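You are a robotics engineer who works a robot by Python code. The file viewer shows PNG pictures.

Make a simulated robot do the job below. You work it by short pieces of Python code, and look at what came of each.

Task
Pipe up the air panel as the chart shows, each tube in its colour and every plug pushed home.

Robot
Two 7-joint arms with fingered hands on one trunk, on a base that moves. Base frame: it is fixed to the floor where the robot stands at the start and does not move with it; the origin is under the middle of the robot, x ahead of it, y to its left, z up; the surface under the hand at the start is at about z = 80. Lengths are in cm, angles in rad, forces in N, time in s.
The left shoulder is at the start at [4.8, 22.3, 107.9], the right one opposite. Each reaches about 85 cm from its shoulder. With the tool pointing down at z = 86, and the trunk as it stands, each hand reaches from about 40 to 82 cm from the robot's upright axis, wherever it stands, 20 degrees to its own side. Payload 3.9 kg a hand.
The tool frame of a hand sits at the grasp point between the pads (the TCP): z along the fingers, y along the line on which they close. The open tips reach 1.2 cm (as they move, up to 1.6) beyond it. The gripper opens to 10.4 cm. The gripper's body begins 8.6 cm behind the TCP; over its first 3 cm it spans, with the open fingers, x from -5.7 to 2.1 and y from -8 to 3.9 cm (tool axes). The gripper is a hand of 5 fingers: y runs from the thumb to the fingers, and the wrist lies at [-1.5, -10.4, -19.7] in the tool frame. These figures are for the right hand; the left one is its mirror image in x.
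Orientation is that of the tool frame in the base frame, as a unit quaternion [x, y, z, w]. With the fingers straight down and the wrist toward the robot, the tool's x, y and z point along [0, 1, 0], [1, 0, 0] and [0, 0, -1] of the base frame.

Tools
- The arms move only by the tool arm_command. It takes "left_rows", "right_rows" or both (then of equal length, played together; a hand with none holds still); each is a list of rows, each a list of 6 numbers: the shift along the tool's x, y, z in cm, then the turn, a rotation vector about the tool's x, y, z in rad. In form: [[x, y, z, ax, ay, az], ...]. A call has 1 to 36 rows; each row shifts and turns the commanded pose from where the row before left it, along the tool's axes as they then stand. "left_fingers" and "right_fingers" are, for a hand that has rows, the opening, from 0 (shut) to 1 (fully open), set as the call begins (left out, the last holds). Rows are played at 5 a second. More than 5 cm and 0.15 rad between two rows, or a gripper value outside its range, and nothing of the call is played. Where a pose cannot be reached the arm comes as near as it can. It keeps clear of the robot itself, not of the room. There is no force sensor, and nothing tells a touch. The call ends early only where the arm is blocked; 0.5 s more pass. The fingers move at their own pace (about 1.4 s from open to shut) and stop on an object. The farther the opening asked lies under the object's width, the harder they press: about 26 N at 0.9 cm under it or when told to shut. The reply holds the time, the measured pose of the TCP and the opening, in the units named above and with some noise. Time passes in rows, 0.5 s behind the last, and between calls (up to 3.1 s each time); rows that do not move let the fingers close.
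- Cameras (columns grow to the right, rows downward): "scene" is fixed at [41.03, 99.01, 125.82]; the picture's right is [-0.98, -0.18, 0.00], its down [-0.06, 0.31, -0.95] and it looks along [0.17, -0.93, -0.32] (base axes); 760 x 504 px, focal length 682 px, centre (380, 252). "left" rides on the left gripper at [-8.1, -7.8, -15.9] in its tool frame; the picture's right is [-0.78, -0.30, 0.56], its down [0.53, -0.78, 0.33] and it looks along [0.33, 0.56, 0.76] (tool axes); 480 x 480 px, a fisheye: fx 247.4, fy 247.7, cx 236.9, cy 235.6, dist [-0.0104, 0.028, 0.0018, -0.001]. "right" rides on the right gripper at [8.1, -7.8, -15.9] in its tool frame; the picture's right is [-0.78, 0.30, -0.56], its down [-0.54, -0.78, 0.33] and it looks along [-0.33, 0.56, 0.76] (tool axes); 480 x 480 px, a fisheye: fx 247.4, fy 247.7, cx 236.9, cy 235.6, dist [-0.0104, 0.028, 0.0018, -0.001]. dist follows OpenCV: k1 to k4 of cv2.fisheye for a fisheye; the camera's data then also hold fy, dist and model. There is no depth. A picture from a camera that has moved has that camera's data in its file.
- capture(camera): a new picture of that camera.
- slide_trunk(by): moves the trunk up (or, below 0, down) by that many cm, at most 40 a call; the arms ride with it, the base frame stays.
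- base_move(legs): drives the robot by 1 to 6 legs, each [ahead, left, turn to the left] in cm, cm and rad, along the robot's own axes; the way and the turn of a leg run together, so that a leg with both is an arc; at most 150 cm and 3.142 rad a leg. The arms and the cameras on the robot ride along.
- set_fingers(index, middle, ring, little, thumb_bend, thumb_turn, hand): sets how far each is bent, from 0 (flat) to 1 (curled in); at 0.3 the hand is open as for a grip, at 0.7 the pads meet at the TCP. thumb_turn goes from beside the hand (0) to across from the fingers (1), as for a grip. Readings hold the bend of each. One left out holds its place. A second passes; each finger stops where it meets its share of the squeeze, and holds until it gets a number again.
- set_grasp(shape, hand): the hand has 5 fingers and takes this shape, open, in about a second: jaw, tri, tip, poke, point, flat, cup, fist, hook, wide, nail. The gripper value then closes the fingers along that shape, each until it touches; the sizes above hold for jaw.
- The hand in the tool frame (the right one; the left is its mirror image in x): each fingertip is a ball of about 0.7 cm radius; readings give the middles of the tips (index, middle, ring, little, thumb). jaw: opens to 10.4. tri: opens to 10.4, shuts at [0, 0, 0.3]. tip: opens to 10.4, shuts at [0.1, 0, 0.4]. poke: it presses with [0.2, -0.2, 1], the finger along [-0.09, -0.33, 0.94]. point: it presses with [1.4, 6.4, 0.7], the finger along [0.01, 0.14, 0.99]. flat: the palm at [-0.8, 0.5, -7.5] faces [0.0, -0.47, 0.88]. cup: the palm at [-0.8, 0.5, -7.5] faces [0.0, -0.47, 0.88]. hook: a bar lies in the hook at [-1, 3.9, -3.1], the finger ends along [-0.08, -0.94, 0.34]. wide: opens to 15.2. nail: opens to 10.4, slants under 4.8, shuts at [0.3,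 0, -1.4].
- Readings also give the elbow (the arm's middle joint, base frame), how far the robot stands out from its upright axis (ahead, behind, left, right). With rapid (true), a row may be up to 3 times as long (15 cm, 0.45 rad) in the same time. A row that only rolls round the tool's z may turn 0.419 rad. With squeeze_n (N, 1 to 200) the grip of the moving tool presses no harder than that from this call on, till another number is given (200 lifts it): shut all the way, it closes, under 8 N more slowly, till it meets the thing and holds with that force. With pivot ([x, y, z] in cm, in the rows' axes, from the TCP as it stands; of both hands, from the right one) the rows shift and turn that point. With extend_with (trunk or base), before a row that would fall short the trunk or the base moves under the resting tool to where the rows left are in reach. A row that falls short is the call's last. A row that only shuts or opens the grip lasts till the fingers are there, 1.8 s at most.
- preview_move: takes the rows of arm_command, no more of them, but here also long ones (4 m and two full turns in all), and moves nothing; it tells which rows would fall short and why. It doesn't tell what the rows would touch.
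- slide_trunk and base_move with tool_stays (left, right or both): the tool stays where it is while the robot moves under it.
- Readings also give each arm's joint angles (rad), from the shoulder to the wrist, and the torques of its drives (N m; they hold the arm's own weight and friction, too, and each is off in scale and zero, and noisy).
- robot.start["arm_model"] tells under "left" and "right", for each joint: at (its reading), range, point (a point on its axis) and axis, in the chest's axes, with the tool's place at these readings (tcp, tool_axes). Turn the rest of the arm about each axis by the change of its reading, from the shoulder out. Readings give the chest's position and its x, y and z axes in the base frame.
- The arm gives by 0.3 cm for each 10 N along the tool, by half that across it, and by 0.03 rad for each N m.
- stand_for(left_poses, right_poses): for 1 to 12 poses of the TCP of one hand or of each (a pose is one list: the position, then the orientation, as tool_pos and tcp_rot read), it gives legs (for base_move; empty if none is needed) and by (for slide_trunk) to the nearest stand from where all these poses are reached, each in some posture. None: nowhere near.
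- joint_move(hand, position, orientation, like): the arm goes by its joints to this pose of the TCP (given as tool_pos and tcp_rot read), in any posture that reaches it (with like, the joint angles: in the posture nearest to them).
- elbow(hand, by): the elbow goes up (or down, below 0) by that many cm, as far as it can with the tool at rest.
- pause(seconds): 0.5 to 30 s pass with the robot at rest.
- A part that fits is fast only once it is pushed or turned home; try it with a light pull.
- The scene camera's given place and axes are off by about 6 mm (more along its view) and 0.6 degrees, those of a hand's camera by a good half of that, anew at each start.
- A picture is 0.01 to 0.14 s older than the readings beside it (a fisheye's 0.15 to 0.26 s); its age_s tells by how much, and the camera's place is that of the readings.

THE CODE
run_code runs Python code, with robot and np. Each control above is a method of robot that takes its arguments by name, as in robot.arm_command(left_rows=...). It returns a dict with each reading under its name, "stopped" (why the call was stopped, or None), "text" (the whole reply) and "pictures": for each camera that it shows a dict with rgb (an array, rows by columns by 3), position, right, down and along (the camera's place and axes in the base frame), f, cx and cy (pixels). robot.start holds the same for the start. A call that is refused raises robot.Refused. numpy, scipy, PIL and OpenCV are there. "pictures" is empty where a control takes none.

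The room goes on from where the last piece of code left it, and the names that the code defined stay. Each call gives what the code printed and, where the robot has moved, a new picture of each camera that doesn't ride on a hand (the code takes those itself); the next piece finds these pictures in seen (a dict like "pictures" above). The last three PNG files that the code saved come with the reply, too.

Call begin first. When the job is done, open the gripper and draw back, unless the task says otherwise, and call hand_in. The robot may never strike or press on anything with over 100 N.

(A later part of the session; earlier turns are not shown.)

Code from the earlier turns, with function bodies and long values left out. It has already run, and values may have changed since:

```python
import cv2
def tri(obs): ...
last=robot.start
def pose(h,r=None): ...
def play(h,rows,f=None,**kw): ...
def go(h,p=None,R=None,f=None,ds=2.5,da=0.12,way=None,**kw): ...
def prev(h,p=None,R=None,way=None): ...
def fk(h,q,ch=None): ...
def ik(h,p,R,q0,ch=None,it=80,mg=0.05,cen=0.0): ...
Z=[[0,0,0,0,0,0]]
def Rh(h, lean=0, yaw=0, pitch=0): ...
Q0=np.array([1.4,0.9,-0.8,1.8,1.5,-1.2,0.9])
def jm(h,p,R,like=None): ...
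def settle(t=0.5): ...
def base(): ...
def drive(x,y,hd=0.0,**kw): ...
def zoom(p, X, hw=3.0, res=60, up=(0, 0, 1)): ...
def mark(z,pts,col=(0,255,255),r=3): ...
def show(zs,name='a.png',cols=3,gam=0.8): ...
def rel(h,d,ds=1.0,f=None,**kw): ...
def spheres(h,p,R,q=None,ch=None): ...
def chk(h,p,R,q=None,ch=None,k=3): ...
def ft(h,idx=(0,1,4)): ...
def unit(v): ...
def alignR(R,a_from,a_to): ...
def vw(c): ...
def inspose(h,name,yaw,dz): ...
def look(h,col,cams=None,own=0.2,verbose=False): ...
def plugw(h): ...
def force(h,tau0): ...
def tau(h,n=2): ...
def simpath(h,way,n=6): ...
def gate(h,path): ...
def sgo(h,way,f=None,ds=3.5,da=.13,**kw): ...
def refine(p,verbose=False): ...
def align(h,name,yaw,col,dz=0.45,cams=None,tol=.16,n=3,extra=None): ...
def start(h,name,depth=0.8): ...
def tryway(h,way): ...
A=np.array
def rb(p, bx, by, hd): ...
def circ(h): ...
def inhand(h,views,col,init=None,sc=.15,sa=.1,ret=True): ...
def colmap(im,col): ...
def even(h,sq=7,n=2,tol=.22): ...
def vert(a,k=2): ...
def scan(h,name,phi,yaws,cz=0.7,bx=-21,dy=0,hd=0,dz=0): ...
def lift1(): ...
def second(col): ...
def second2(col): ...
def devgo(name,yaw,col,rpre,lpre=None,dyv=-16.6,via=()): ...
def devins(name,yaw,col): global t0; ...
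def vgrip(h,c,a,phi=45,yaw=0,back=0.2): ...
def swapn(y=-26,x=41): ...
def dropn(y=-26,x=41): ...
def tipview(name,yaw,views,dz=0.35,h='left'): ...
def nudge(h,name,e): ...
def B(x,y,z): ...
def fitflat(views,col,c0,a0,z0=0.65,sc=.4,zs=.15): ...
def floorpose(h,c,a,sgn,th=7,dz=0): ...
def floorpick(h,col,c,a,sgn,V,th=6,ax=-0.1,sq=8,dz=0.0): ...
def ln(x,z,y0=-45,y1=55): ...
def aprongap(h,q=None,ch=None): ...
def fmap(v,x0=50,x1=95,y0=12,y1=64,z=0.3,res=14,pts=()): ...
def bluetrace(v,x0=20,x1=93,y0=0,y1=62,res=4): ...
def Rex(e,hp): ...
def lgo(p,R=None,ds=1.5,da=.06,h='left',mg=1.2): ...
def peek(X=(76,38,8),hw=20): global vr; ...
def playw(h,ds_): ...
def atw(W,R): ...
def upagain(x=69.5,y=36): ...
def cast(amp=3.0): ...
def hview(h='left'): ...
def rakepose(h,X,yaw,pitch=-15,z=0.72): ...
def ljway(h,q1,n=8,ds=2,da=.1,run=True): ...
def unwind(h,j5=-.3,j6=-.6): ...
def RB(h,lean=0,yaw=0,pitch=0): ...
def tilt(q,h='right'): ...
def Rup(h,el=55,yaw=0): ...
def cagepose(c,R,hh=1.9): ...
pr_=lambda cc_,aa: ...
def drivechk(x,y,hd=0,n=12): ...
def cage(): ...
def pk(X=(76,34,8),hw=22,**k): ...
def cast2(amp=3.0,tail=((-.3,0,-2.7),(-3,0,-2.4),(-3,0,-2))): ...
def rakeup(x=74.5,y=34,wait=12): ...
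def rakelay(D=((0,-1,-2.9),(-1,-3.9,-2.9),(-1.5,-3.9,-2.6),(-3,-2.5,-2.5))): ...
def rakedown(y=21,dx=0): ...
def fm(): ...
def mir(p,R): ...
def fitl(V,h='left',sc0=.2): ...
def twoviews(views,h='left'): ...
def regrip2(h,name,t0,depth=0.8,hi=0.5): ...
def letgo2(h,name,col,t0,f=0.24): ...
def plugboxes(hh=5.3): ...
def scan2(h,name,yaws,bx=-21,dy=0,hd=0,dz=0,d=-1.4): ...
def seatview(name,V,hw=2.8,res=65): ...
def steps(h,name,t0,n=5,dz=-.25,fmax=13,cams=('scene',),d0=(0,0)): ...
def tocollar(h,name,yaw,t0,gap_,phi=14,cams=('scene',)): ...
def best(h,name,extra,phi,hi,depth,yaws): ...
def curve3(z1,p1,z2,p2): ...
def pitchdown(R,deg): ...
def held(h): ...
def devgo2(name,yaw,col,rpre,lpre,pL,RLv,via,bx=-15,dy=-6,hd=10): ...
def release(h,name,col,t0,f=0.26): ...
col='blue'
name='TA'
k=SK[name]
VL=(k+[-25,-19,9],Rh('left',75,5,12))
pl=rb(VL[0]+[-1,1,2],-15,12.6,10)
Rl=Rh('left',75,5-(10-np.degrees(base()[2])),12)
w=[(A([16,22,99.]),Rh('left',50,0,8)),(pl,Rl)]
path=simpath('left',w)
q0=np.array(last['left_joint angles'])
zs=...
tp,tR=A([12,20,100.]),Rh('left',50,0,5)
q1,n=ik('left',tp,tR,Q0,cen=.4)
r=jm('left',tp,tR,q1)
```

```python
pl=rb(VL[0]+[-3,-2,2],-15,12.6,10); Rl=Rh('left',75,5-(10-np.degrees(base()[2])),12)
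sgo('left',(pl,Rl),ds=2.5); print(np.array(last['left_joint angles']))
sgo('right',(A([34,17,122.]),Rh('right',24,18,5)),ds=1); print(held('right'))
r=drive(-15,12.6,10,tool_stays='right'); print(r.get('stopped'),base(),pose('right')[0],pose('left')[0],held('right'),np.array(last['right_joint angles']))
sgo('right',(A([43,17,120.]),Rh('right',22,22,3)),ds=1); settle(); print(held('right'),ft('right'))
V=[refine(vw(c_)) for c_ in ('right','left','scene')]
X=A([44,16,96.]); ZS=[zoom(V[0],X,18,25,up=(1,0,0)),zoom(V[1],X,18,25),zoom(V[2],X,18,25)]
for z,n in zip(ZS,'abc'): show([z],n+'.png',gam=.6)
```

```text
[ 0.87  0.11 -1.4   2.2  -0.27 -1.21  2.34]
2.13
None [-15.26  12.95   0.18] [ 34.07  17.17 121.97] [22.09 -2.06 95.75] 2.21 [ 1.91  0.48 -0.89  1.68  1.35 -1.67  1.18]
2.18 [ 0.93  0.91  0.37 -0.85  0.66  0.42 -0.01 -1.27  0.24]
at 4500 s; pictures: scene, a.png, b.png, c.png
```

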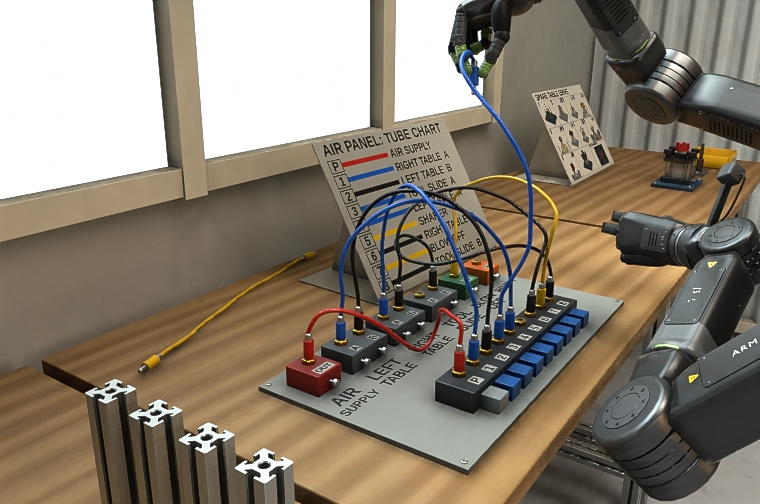

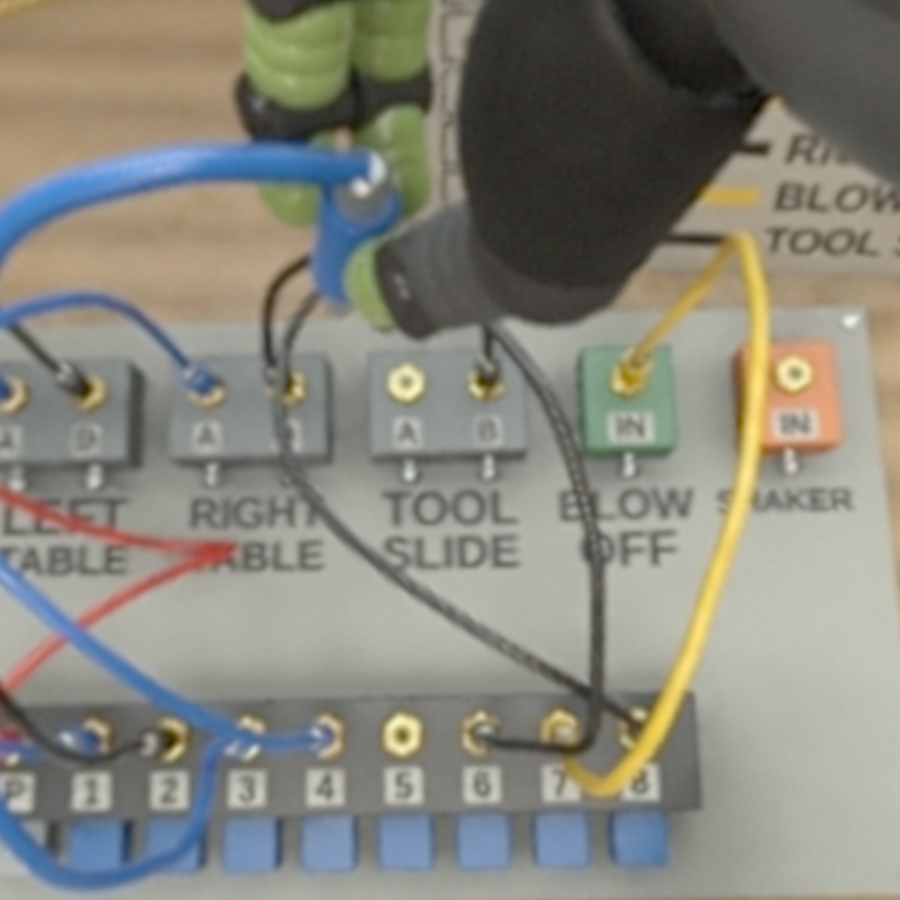

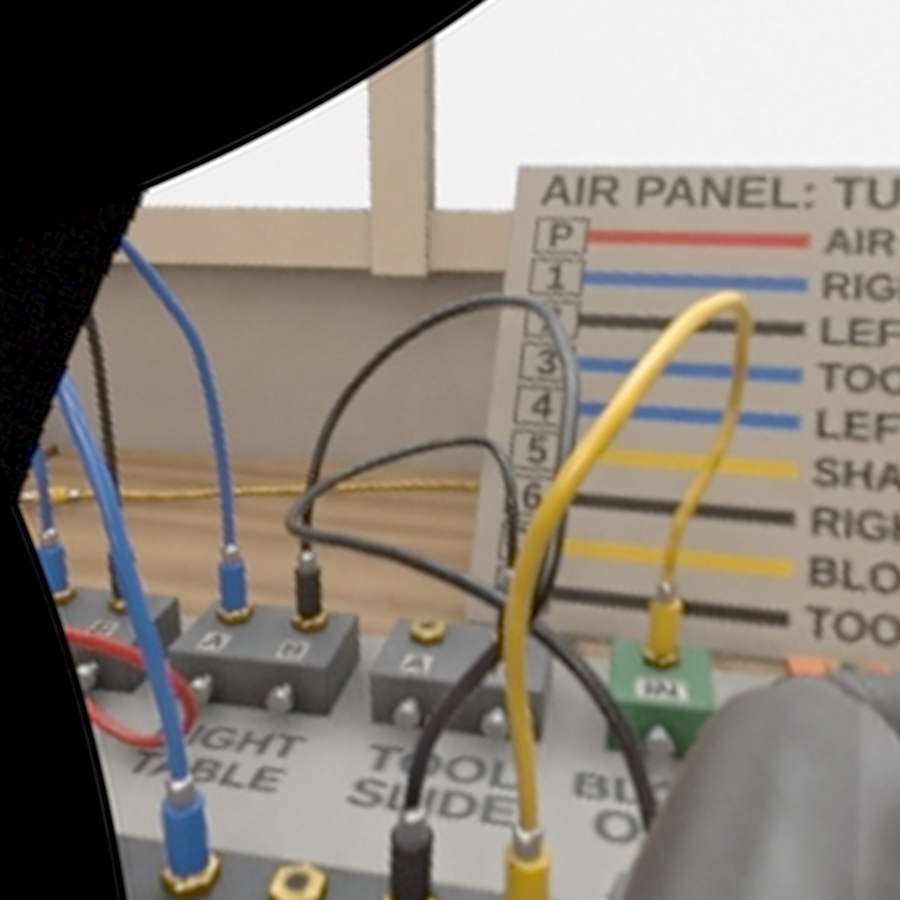

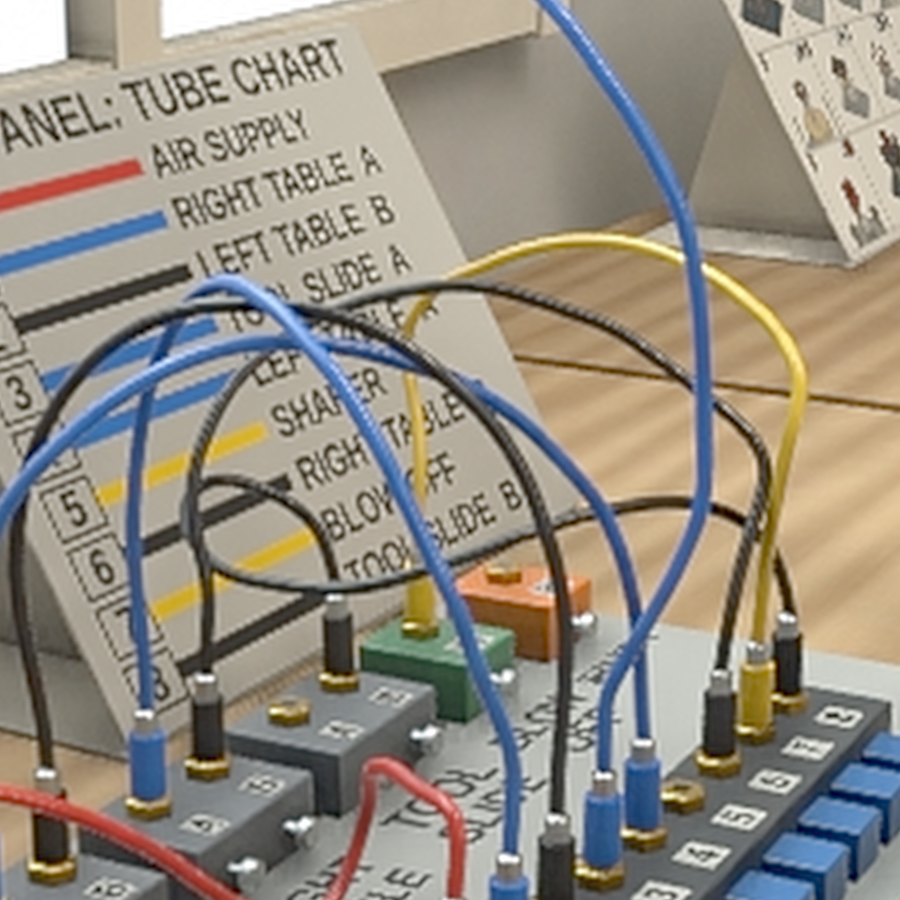

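```python
import io,contextlib
def q3(z1,p1,z2,p2):
    with contextlib.redirect_stdout(io.StringIO()): return curve3(z1,p1,z2,p2)
def dp3(z1,p1,z2,p2,n=60):
    def rs(p):
        p=A(p,float); s=np.r_[0,np.cumsum(np.linalg.norm(np.diff(p,axis=0),axis=1))]; t=np.linspace(0,s[-1],n); return np.c_[np.interp(t,s,p[:,0]),np.interp(t,s,p[:,1])]
    a,b=rs(p1),rs(p2); T=[[tri([(z1,u),(z2,w)]) for w in b] for u in a]; E=A([[x[1].sum() for x in r] for r in T])
    D=np.full((n,n),1e9); D[0,0]=E[0,0]; Bk={}
    for i in range(n):
        for j in range(n):
            for di,dj,w in ((1,0,1),(0,1,1),(1,1,1.4)):
                if i>=di and j>=dj:
                    v=D[i-di,j-dj]+w*E[i,j]+0.3*np.linalg.norm(T[i][j][0]-T[i-di][j-dj][0])
                    if v<D[i,j]: D[i,j]=v; Bk[i,j]=(i-di,j-dj)
    ij=(n-1,n-1); P=[]
    while ij in Bk: P.append(T[ij[0]][ij[1]][0]); ij=Bk[ij]
    P=A(P[::-1]); print('len',np.linalg.norm(np.diff(P[::4],axis=0),axis=1).sum().round(1)); return P
C6=dp3(ZS[1],[(308,550),(315,470),(345,400),(400,340),(460,305),(510,300),(550,330),(572,390),(565,500),(548,600),(480,670),(430,740),(412,810)],ZS[2],[(205,675),(208,590),(192,500),(205,430),(260,360),(340,308),(440,285),(540,300),(640,350),(720,410),(768,475),(750,560),(722,665)])
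C8=dp3(ZS[1],[(510,570),(515,510),(500,460),(470,440),(400,455),(330,490),(292,522),(340,540),(420,565),(500,605),(570,650),(620,730),(650,810),(655,850)],ZS[2],[(336,595),(325,540),(290,500),(240,480),(200,490),(197,530),(230,570),(330,590),(440,570),(560,520),(660,502),(740,520),(780,570),(788,615)])
C7=dp3(ZS[1],[(667,590),(675,530),(710,470),(738,400),(745,320),(725,298),(680,330),(610,420),(545,520),(518,630),(527,830)],ZS[2],[(420,580),(420,460),(410,350),(430,295),(500,255),(590,238),(680,255),(760,310),(798,380),(780,490),(758,640)])
for C in (C6,C8,C7): print(C[::7].round(1).tolist())
z=dict(ZS[0]); z['rgb']=z['rgb'].copy(); mark(z,C6[::2],(255,0,0),2); mark(z,C8[::2],(0,255,255),2); mark(z,C7[::2],(255,0,255),2); show([z],gam=.6)
```

```text
len 44.1
len 43.7
len 45.8
[[50.2, 24.6, 89.0], [51.0, 23.7, 93.8], [51.5, 20.6, 98.2], [49.4, 16.3, 101.0], [44.7, 14.1, 102.1], [40.4, 11.3, 100.6], [35.7, 10.6, 98.2], [32.9, 10.7, 95.8], [32.3, 12.5, 93.3], [32.4, 14.2, 89.9]]
[[50.5, 14.4, 88.8], [52.6, 15.6, 92.9], [53.9, 19.5, 92.5], [49.1, 23.0, 92.0], [44.3, 22.8, 92.3], [41.0, 20.2, 93.1], [37.3, 18.8, 94.9], [35.8, 15.0, 94.7], [35.2, 11.9, 93.7], [33.7, 9.4, 92.4], [32.9, 7.9, 90.3]]
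[[50.5, 6.9, 87.6], [51.1, 5.8, 92.6], [51.9, 4.4, 97.4], [47.1, 5.6, 101.8], [41.5, 6.0, 102.8], [36.4, 7.9, 102.3], [33.0, 9.5, 100.6], [31.5, 10.8, 98.3], [31.6, 11.3, 95.4], [32.2, 11.3, 91.4]]
at 4500 s; pictures: a.png
```

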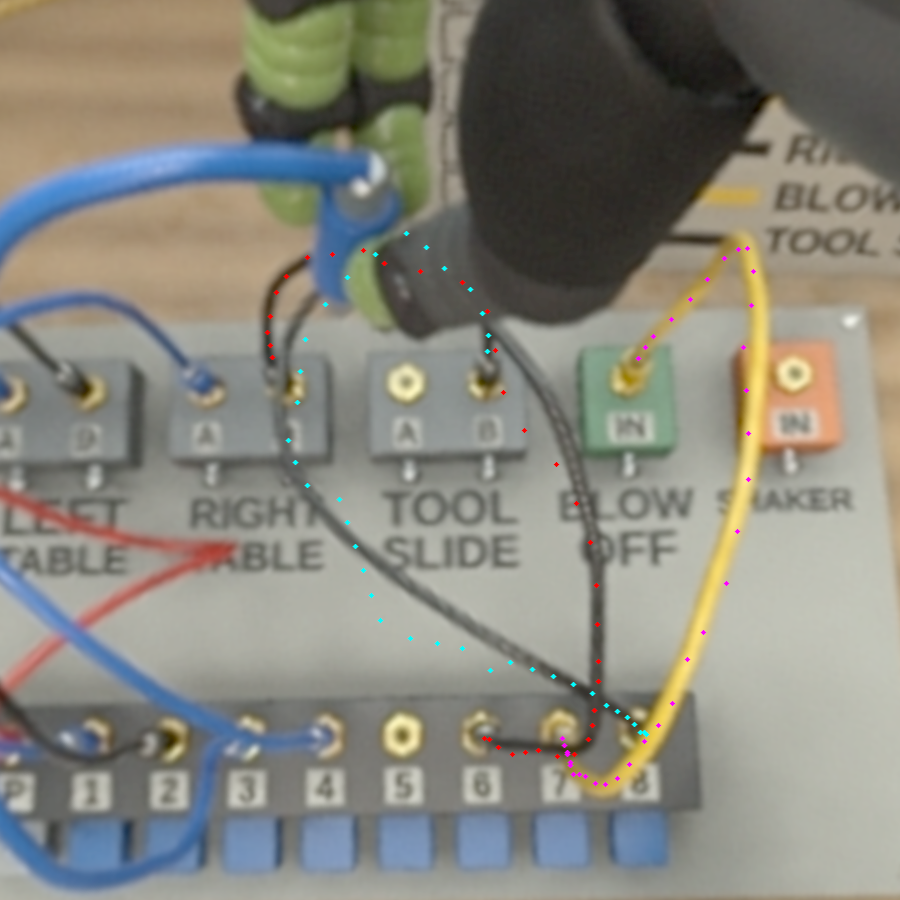

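```python
zs,V2=look('right',col,cams=('right','scene'),own=.6); show(zs,gam=.6)
def pen(h,p,R,Cs):
    C,r,N=spheres(h,p,R); out=[]
    for Cv in Cs:
        d=np.linalg.norm(Cv[:,None]-C[None],axis=2)-r[None]-.2; i,j=np.unravel_index(d.argmin(),d.shape); out.append((round(float(d.min()),1),N[j],Cv[i].round().tolist()))
    return out
for yw in (0,15,30,45,60):
    p,R=inspose('right',name,yw,-1.4); q,n=ik('right',p,R,A(last['right_joint angles']),cen=.1)
    print(yw,round(n,3),chk('right',p,R,q,k=3),pen('right',p,R,(C6,C8,C7)))
```

```text
right G [ 0.16 -0.05  0.34] 1.23 c [ 0.11 -0.23  0.71] a [-0.15 -0.08  0.98] tip [-0.29 -0.45  3.32] phi 9 tilt -5 [0.35 0.58] rep 0.0
0 0.0 [(-0.2, 'tTB', 'rDIP'), (1.3, 'pTB', 'rDIP'), (2.3, 'dev', 'iDIP')] [(-2.6, 'flange', [43.0, 13.0, 102.0]), (0.1, 'lDIP', [51.0, 14.0, 90.0]), (0.7, 'wrist', [36.0, 8.0, 102.0])]
15 0.0 [(0.1, 'tTB', 'rDIP'), (1.3, 'pTB', 'rDIP'), (2.3, 'dev', 'iDIP')] [(-3.6, 'flange', [43.0, 13.0, 102.0]), (-0.4, 'lDIP', [51.0, 14.0, 91.0]), (-1.3, 'wrist', [40.0, 7.0, 103.0])]
30 0.0 [(0.9, 'tTB', 'rDIP'), (1.6, 'pTB', 'rDIP'), (2.3, 'dev', 'iDIP')] [(-1.6, 'flange', [43.0, 13.0, 102.0]), (-0.3, 'iP', [53.0, 20.0, 93.0]), (-2.8, 'wrist', [42.0, 6.0, 103.0])]
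45 0.0 [(0.9, 'pTB', 'tIP'), (1.4, 'tTB', 'tIP'), (2.3, 'dev', 'iDIP')] [(-0.9, 'bracket', [43.0, 13.0, 102.0]), (-0.6, 'palm', [53.0, 17.0, 94.0]), (-3.3, 'wrist', [45.0, 6.0, 102.0])]
60 0.0 [(0.1, 'pTB', 'tIP'), (0.6, 'tTB', 'tIP'), (2.3, 'dev', 'iDIP')] [(-0.7, 'cam', [42.0, 12.0, 102.0]), (-1.0, 'palm', [53.0, 17.0, 94.0]), (-2.8, 'wrist', [47.0, 6.0, 102.0])]
at 4500 s; pictures: a.png
```

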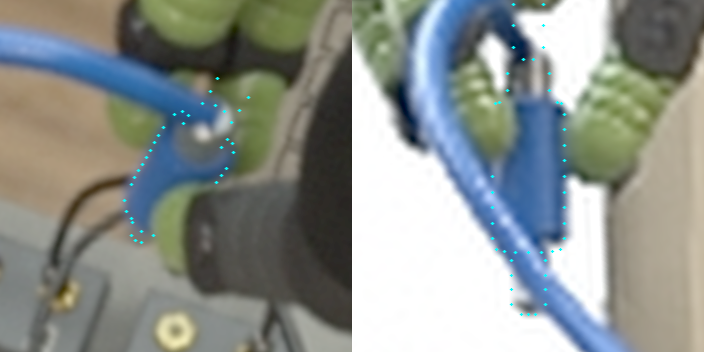

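```python
yaw=30
Rn=Rh('right',15,yaw); Rn=alignR(Rn,Rn@unit([-.24,-.08,.97]),A([0,0,-1.])); zs=[]
sgo('left',VL,ds=1.2)
for p in ([44,19.5,111],[45,20.5,104]):
    sgo('right',(A(p,float),Rn),ds=1); settle(); print(held('right'),ft('right'),pen('right',*pose('right'),(C6,C8,C7)))
    zs+=[zoom(vw('left'),[46,19,98],14,15),zoom(vw('scene'),[43,19,100],16,13.15),zoom(vw('right'),[46,19,96],14,15,up=(1,0,0))]
show(zs,gam=.6)
```

```text
2.08 [ 0.93  0.91  0.37 -0.85  0.66  0.42  0.15 -1.17  0.35] [(10.1, 'tIP', [44.0, 14.0, 102.0]), (16.9, 'tIP', [37.0, 19.0, 95.0]), (13.5, 'tIP', [38.0, 7.0, 103.0])]
2.08 [ 0.93  0.91  0.37 -0.85  0.66  0.42  0.15 -1.17  0.35] [(4.9, 'tIP', [44.0, 14.0, 102.0]), (10.9, 'tIP', [38.0, 19.0, 95.0]), (11.0, 'palm2', [40.0, 7.0, 103.0])]
at 4507 s; pictures: scene, a.png
```

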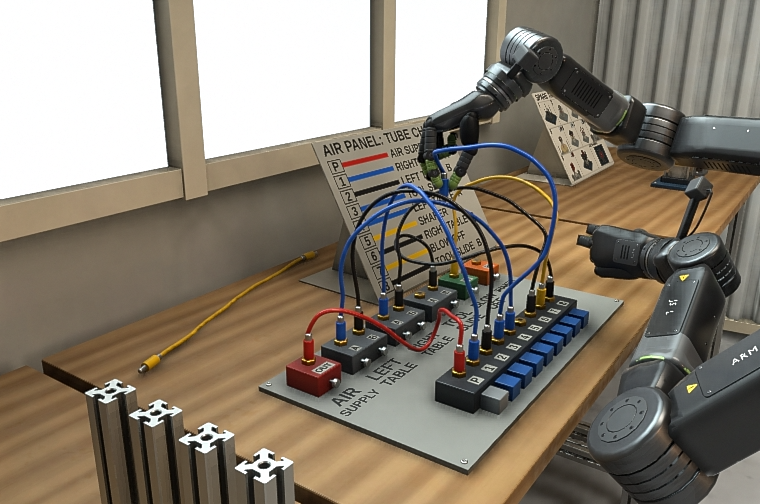

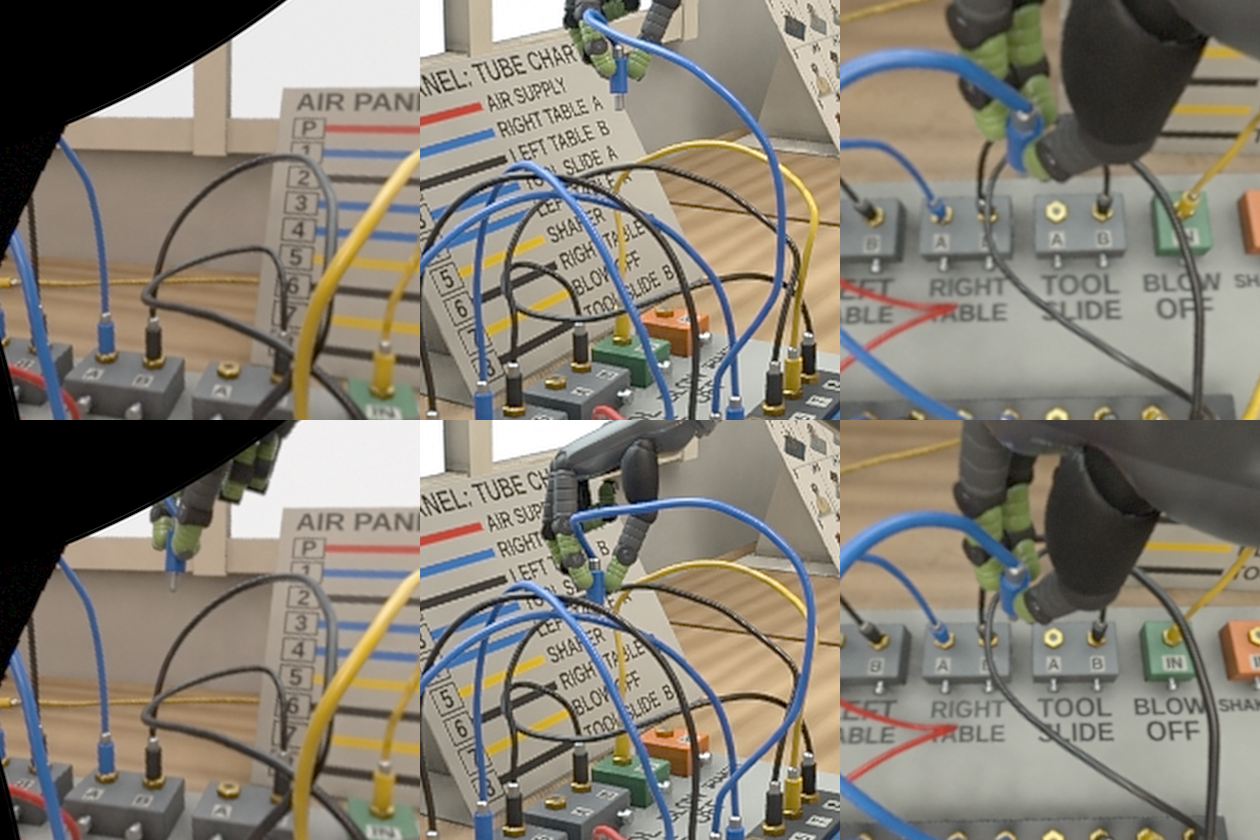

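```python
sgo('right',(A([45.5,20.5,99.]),Rn),ds=1); settle()
zs,V2=look('right',col,verbose=True); zs=[dict(z,rgb=cv2.resize(z['rgb'],(420,420))) for z in zs]
t0=tau('right')
sgo('right',(A([48,19.7,96.]),Rn),ds=.8); settle(); print(held('right'),force('right',t0).round(1),pen('right',*pose('right'),(C6,C8,C7)))
def three(X=(47,19,95),hw=12):
    r=210/hw+.001; X=A(X,float); return [zoom(vw('left'),X,hw,r),zoom(vw('scene'),X,hw,r),zoom(vw('right'),X-[0,0,3],hw,r,up=(1,0,0))]
zs+=three(); show(zs,gam=.6)
```

```text
right [('5', [0.09, -0.11]), ('SH', [0.01, -0.03])]
left [('5', [-0.08, -0.01]), ('TA', [-0.15, -0.01]), ('SH', [-0.11, 0.09])]
right G [0.15 0.02 0.38] 1.19 c [ 0.23 -0.21  0.67] a [-0.12 -0.08  0.99] tip [-0.09 -0.42  3.29] phi 7 tilt -5 [0.32 0.45 0.57] rep 0.0
2.08 [ 1.7  1.8 -0.6] [(-0.9, 'mPIP', [51.0, 19.0, 99.0]), (4.3, 'iDIP', [52.0, 22.0, 92.0]), (4.2, 'flange', [42.0, 6.0, 103.0])]
at 4516 s; pictures: scene, a.png
```

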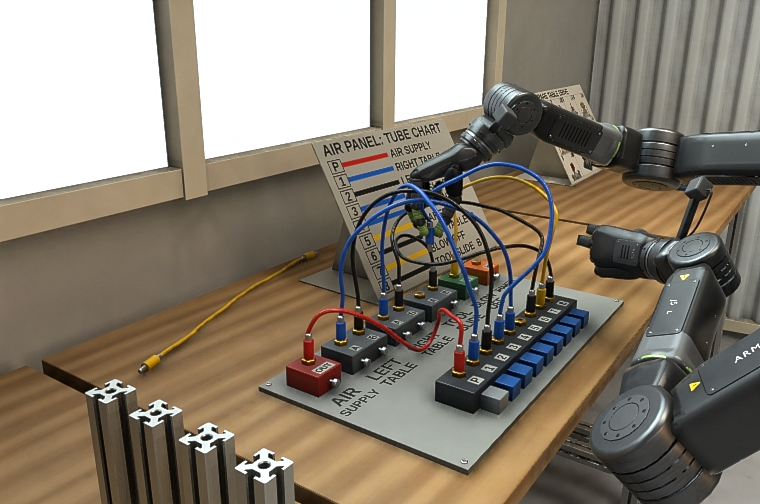

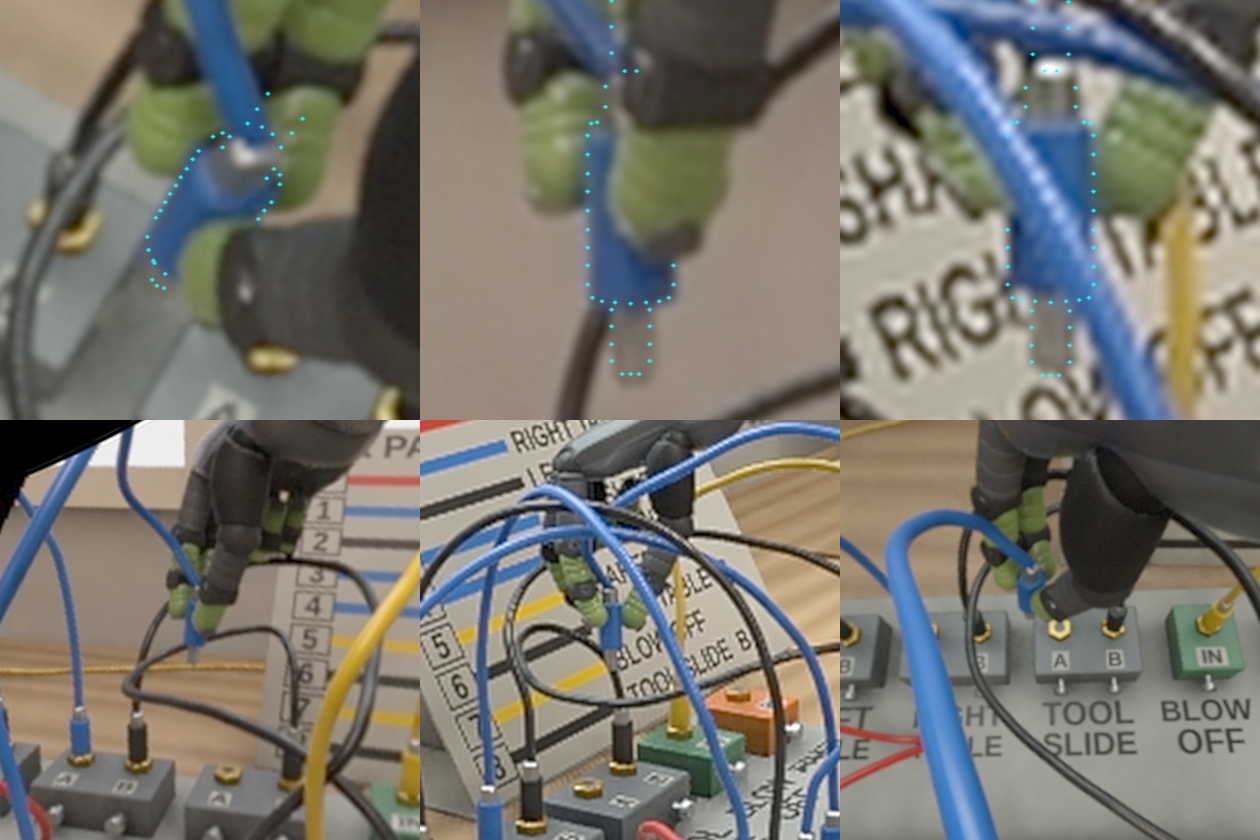

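```python
p,R=inspose('right',name,yaw,2); print(p,chk('right',p-[0,0,3.4],R,k=3)); zs=[]
for dz in (3,0):
    sgo('right',(p+[-.2*dz,.1*dz,dz],R),ds=.7); settle(); print(held('right'),force('right',t0).round(1))
    zs+=three((48,18,93),11)
show(zs,gam=.6)
zz,V2=look('right',col,verbose=True); print(plugw('right')[0]-k,plugw('right')[1]); show(zz,'b.png',gam=.6)
```

```text
[50.5  18.4  89.93] [(0.9, 'tTB', 'rDIP'), (1.6, 'pTB', 'tIP'), (2.3, 'dev', 'iDIP')]
2.08 [ 1.4  0.4 -1.5]
2.08 [ 0.6 -0.1 -0.8]
right [('TA', [0.05, -0.16]), ('SH', [-0.01, -0.09])]
left [('5', [-0.07, -0.02]), ('TA', [-0.16, -0.06]), ('SH', [-0.12, 0.08])]
right G [0.15 0.02 0.38] 1.19 c [ 0.15 -0.02  0.53] a [-0.09 -0.13  0.99] tip [-0.1  -0.35  3.15] phi 5 tilt -7 [0.37 0.07 0.49] rep 0.0
[-0.12 -0.07  2.21] [-0.06 -0.   -1.  ]
at 4520 s; pictures: scene, a.png, b.png
```

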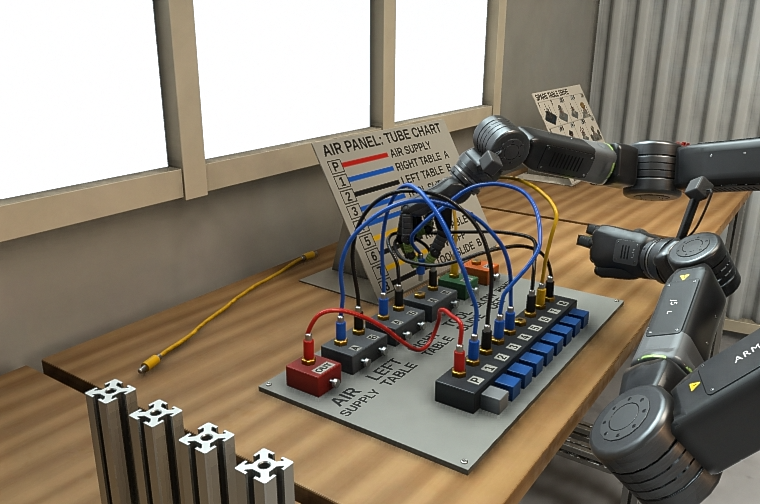

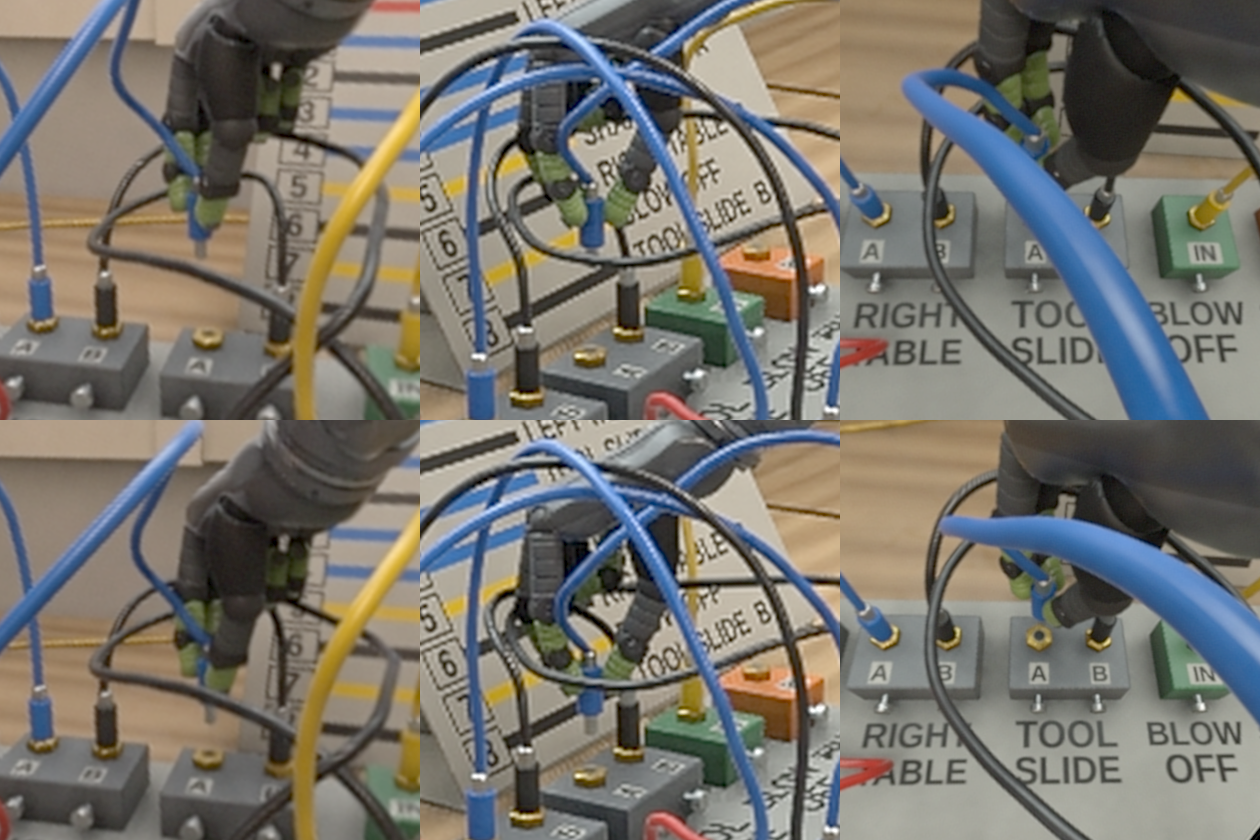

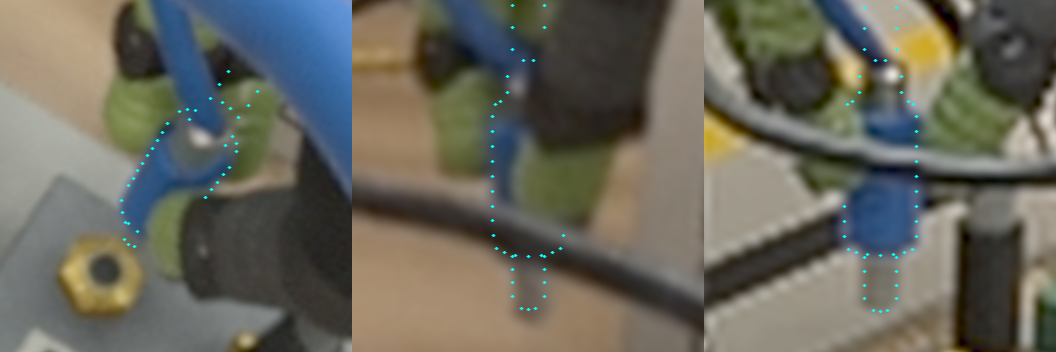

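```python
zs=align('right',name,yaw,col,dz=.6); print(force('right',t0).round(1),ft('right'))
V=[refine(vw(c_)) for c_ in ('right','left','scene')]
show(zs+[mark(zoom(v,k+[0,0,1.2],3.2,55,up=(1,0,0) if i==0 else (0,0,1)),[k],(255,0,0),2) for i,v in enumerate(V)],gam=.6)
```

```text
right G [0.15 0.02 0.38] 1.19 c [0.28 0.04 0.65] a [-0.13 -0.07  0.99] tip [-0.07 -0.14  3.27] phi 8 tilt -4 [0.33 0.16 0.49] rep 0.0
  off [0.26 0.05 0.5 ] axis [ 0.07 -0.   -1.  ]
right G [0.15 0.02 0.38] 1.19 c [ 0.14 -0.02  0.66] a [-0.08 -0.16  0.98] tip [-0.07 -0.45  3.26] phi 5 tilt -9 [0.15 0.23 0.51] rep 0.0
  off [-0.37 -0.15  0.7 ] axis [-0.11 -0.   -0.99]
right G [0.15 0.02 0.38] 1.19 c [ 0.14 -0.07  0.65] a [-0.12 -0.15  0.98] tip [-0.18 -0.48  3.25] phi 7 tilt -9 [0.23 0.16 0.46] rep 0.02
  off [0.1  0.03 0.6 ] axis [ 0.02 -0.03 -1.  ]
[ 3.7  2.7 -0.4] [ 0.93  0.91  0.37 -0.85  0.66  0.42  0.15 -1.17  0.35]
at 4531 s; pictures: scene, a.png
```

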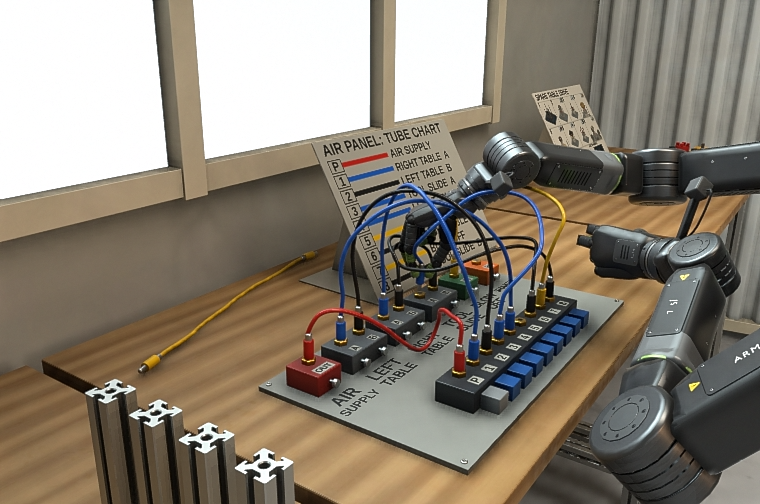

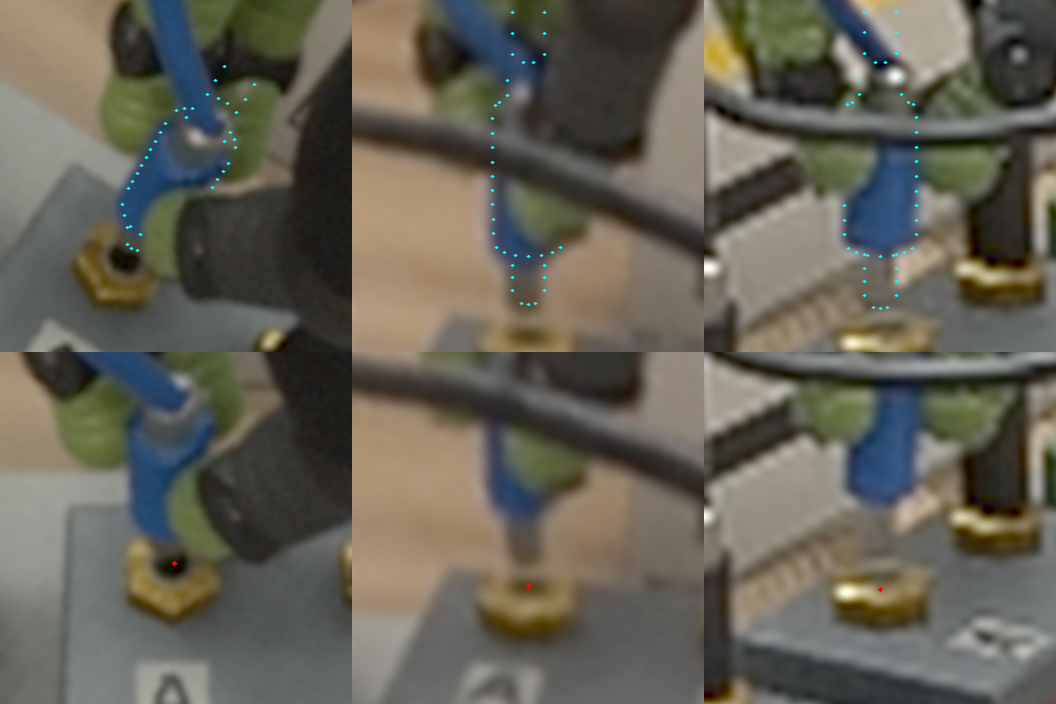

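```python
rel('right',[0,-.05,0])
t0=start('right',name,.7)
V=[refine(vw(c_)) for c_ in ('right','left','scene')]
show([mark(zoom(v,k+[0,0,1.2],3.2,55,up=(1,0,0) if i==0 else (0,0,1)),[k],(255,0,0),2) for i,v in enumerate(V)],gam=.6)
```

```text
0 tip [-0.12 -0.14  0.23] F [ 0.5  0.3 -0.9] [ 0.93  0.91  0.37 -0.85  0.66  0.42  0.15 -1.17  0.35]
1 tip [-0.19 -0.09 -0.16] F [-2.2 -1.5  2.1] [ 0.93  0.91  0.37 -0.85  0.66  0.42  0.15 -1.17  0.35]
2 tip [-0.14 -0.11 -0.45] F [-3.4 -2.   3.7] [ 0.93  0.91  0.37 -0.9   0.49  0.43 -0.04 -1.23  0.3 ]
3 tip [-0.24 -0.02 -0.6 ] F [0.3 0.1 3.8] [ 0.93  0.91  0.37 -0.9   0.49  0.43 -0.04 -1.23  0.3 ]
4 tip [-0.27 -0.12 -0.49] F [-1.2 -1.6  7.4] [ 0.93  0.91  0.37 -0.9   0.49  0.43 -0.04 -1.23  0.3 ]
at 4540 s; pictures: scene, a.png
```

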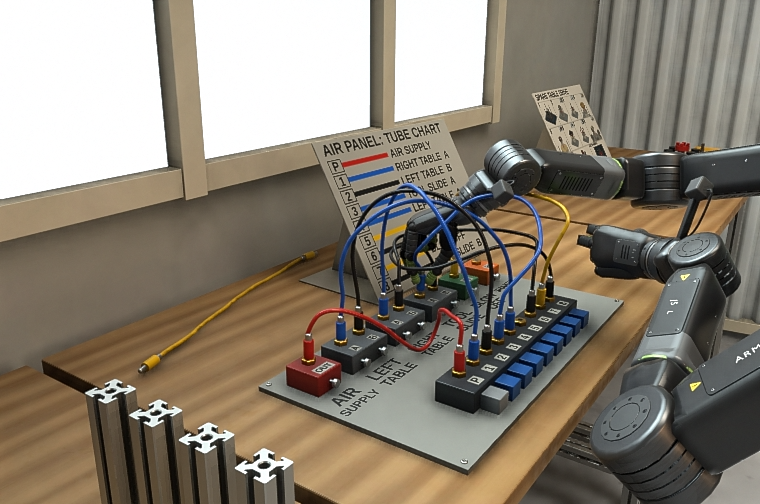

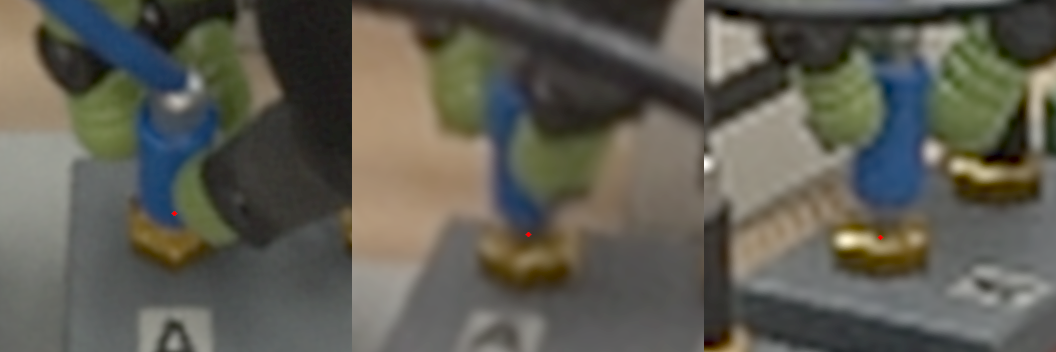

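```python
rel('right',[.25,0.03,.1],.15); settle(); print(force('right',t0).round(1),plugw('right')[0]-k)
play('right',Z,0.0,squeeze_n=10); settle(); print(ft('right'))
steps('right',name,t0,4,fmax=13,cams=('scene','left'))
```

```text
[-2.  -1.   5.7] [-0.02 -0.08 -0.7 ]
[ 0.93  0.91  0.37 -0.9   0.49  0.43  0.   -1.04  0.26]
[ 0.01 -0.25 -0.75] [ 0.1 -1.9  7.6] [ 0.93  0.91  0.37 -0.9   0.49  0.43  0.   -1.04  0.26]
[ 0.04 -0.2  -0.8 ] [ 0.1 -1.7  8.6] [ 0.93  0.91  0.37 -0.9   0.49  0.43  0.   -1.04  0.26]
[ 0.08 -0.28 -0.99] [ 0.6 -2.3 11.5] [ 0.93  0.91  0.37 -0.9   0.49  0.43  0.   -1.04  0.26]
[ 0.04 -0.19 -1.26] [-1.9 -2.8 10.5] [ 0.93  0.91  0.37 -0.9   0.49  0.43  0.   -1.04  0.26]
at 4547 s; pictures: scene, a.png
```

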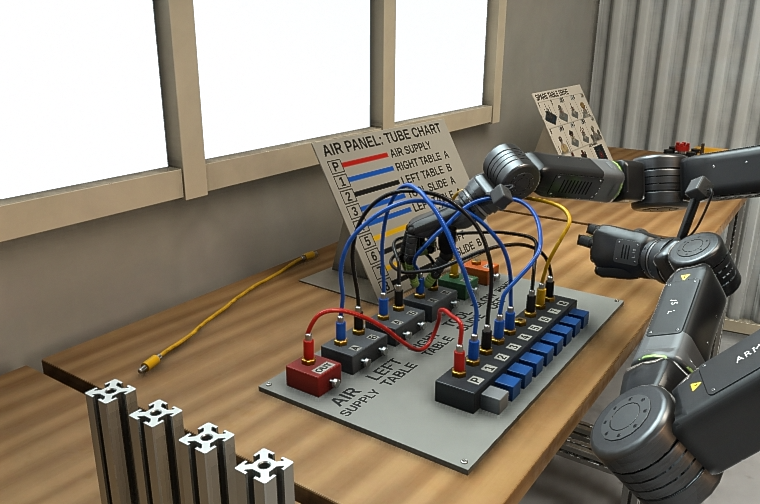

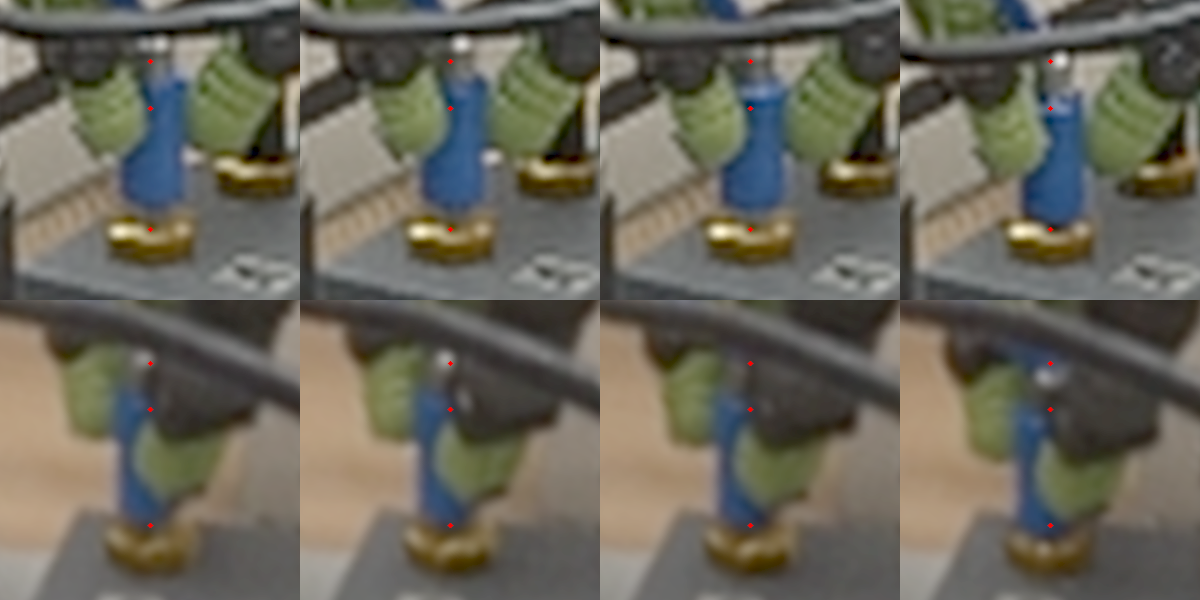

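```python
steps('right',name,t0,3,fmax=14,cams=('scene','left'),d0=(.1,.05))
```

```text
[ 0.08 -0.18 -1.23] [-1.6 -2.2 10.8] [ 0.93  0.91  0.37 -0.9   0.49  0.43  0.   -1.04  0.26]
[ 0.09 -0.17 -1.26] [-2.8 -3.5 14.5] [ 0.99  0.76  0.41 -0.9   0.49  0.43 -0.05 -1.21  0.34]
at 4550 s; pictures: scene, a.png
```

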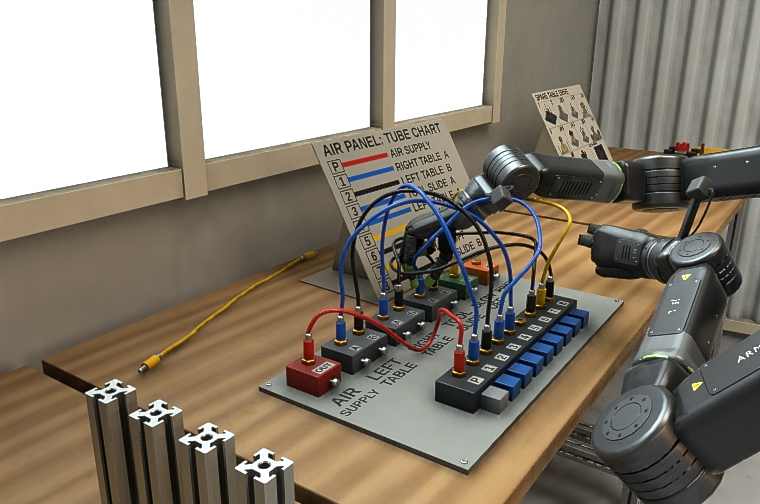

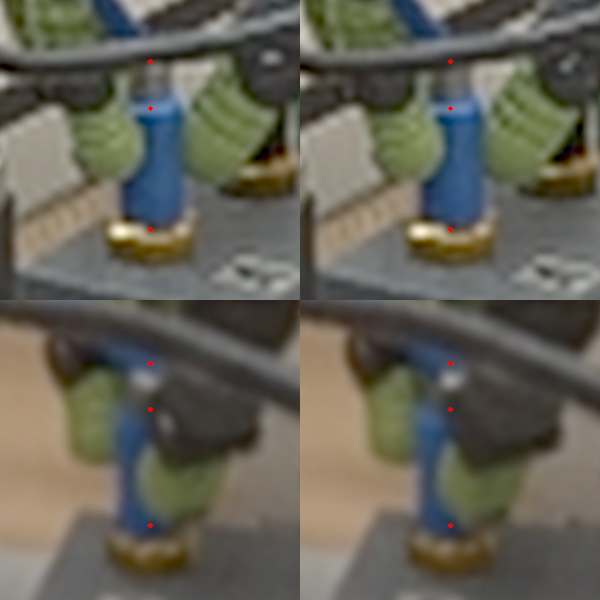

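```python
release('right',name,col,t0,f=0.25)
zs=[]
p,R=pose('right')
for d in ([-.1,0,1.5],[-.4,0,3.2]):
    go('right',p+d,R,ds=.5); settle(); print(force('right',t0).round(1),ft('right')); zs+=three((49,18,91),9)
show(zs,gam=.6)
```

```text
pull [-1.9 -1.6 -6.5] rose 0.11
again [-1.2 -1.7 11.4] -0.09
open [ 0.88  1.99  0.4  -0.94  1.97  0.39  0.04 -2.07  0.24] [0.3 0.1 0.4]
[-0.9  0.  -0.8] [ 0.88  1.99  0.4  -1.    1.99  0.53  0.04 -2.07  0.24]
[-0.9  0.6 -1.7] [ 0.88  1.99  0.4  -0.91  1.95  0.38  0.04 -2.07  0.24]
at 4564 s; pictures: scene, a.png
```

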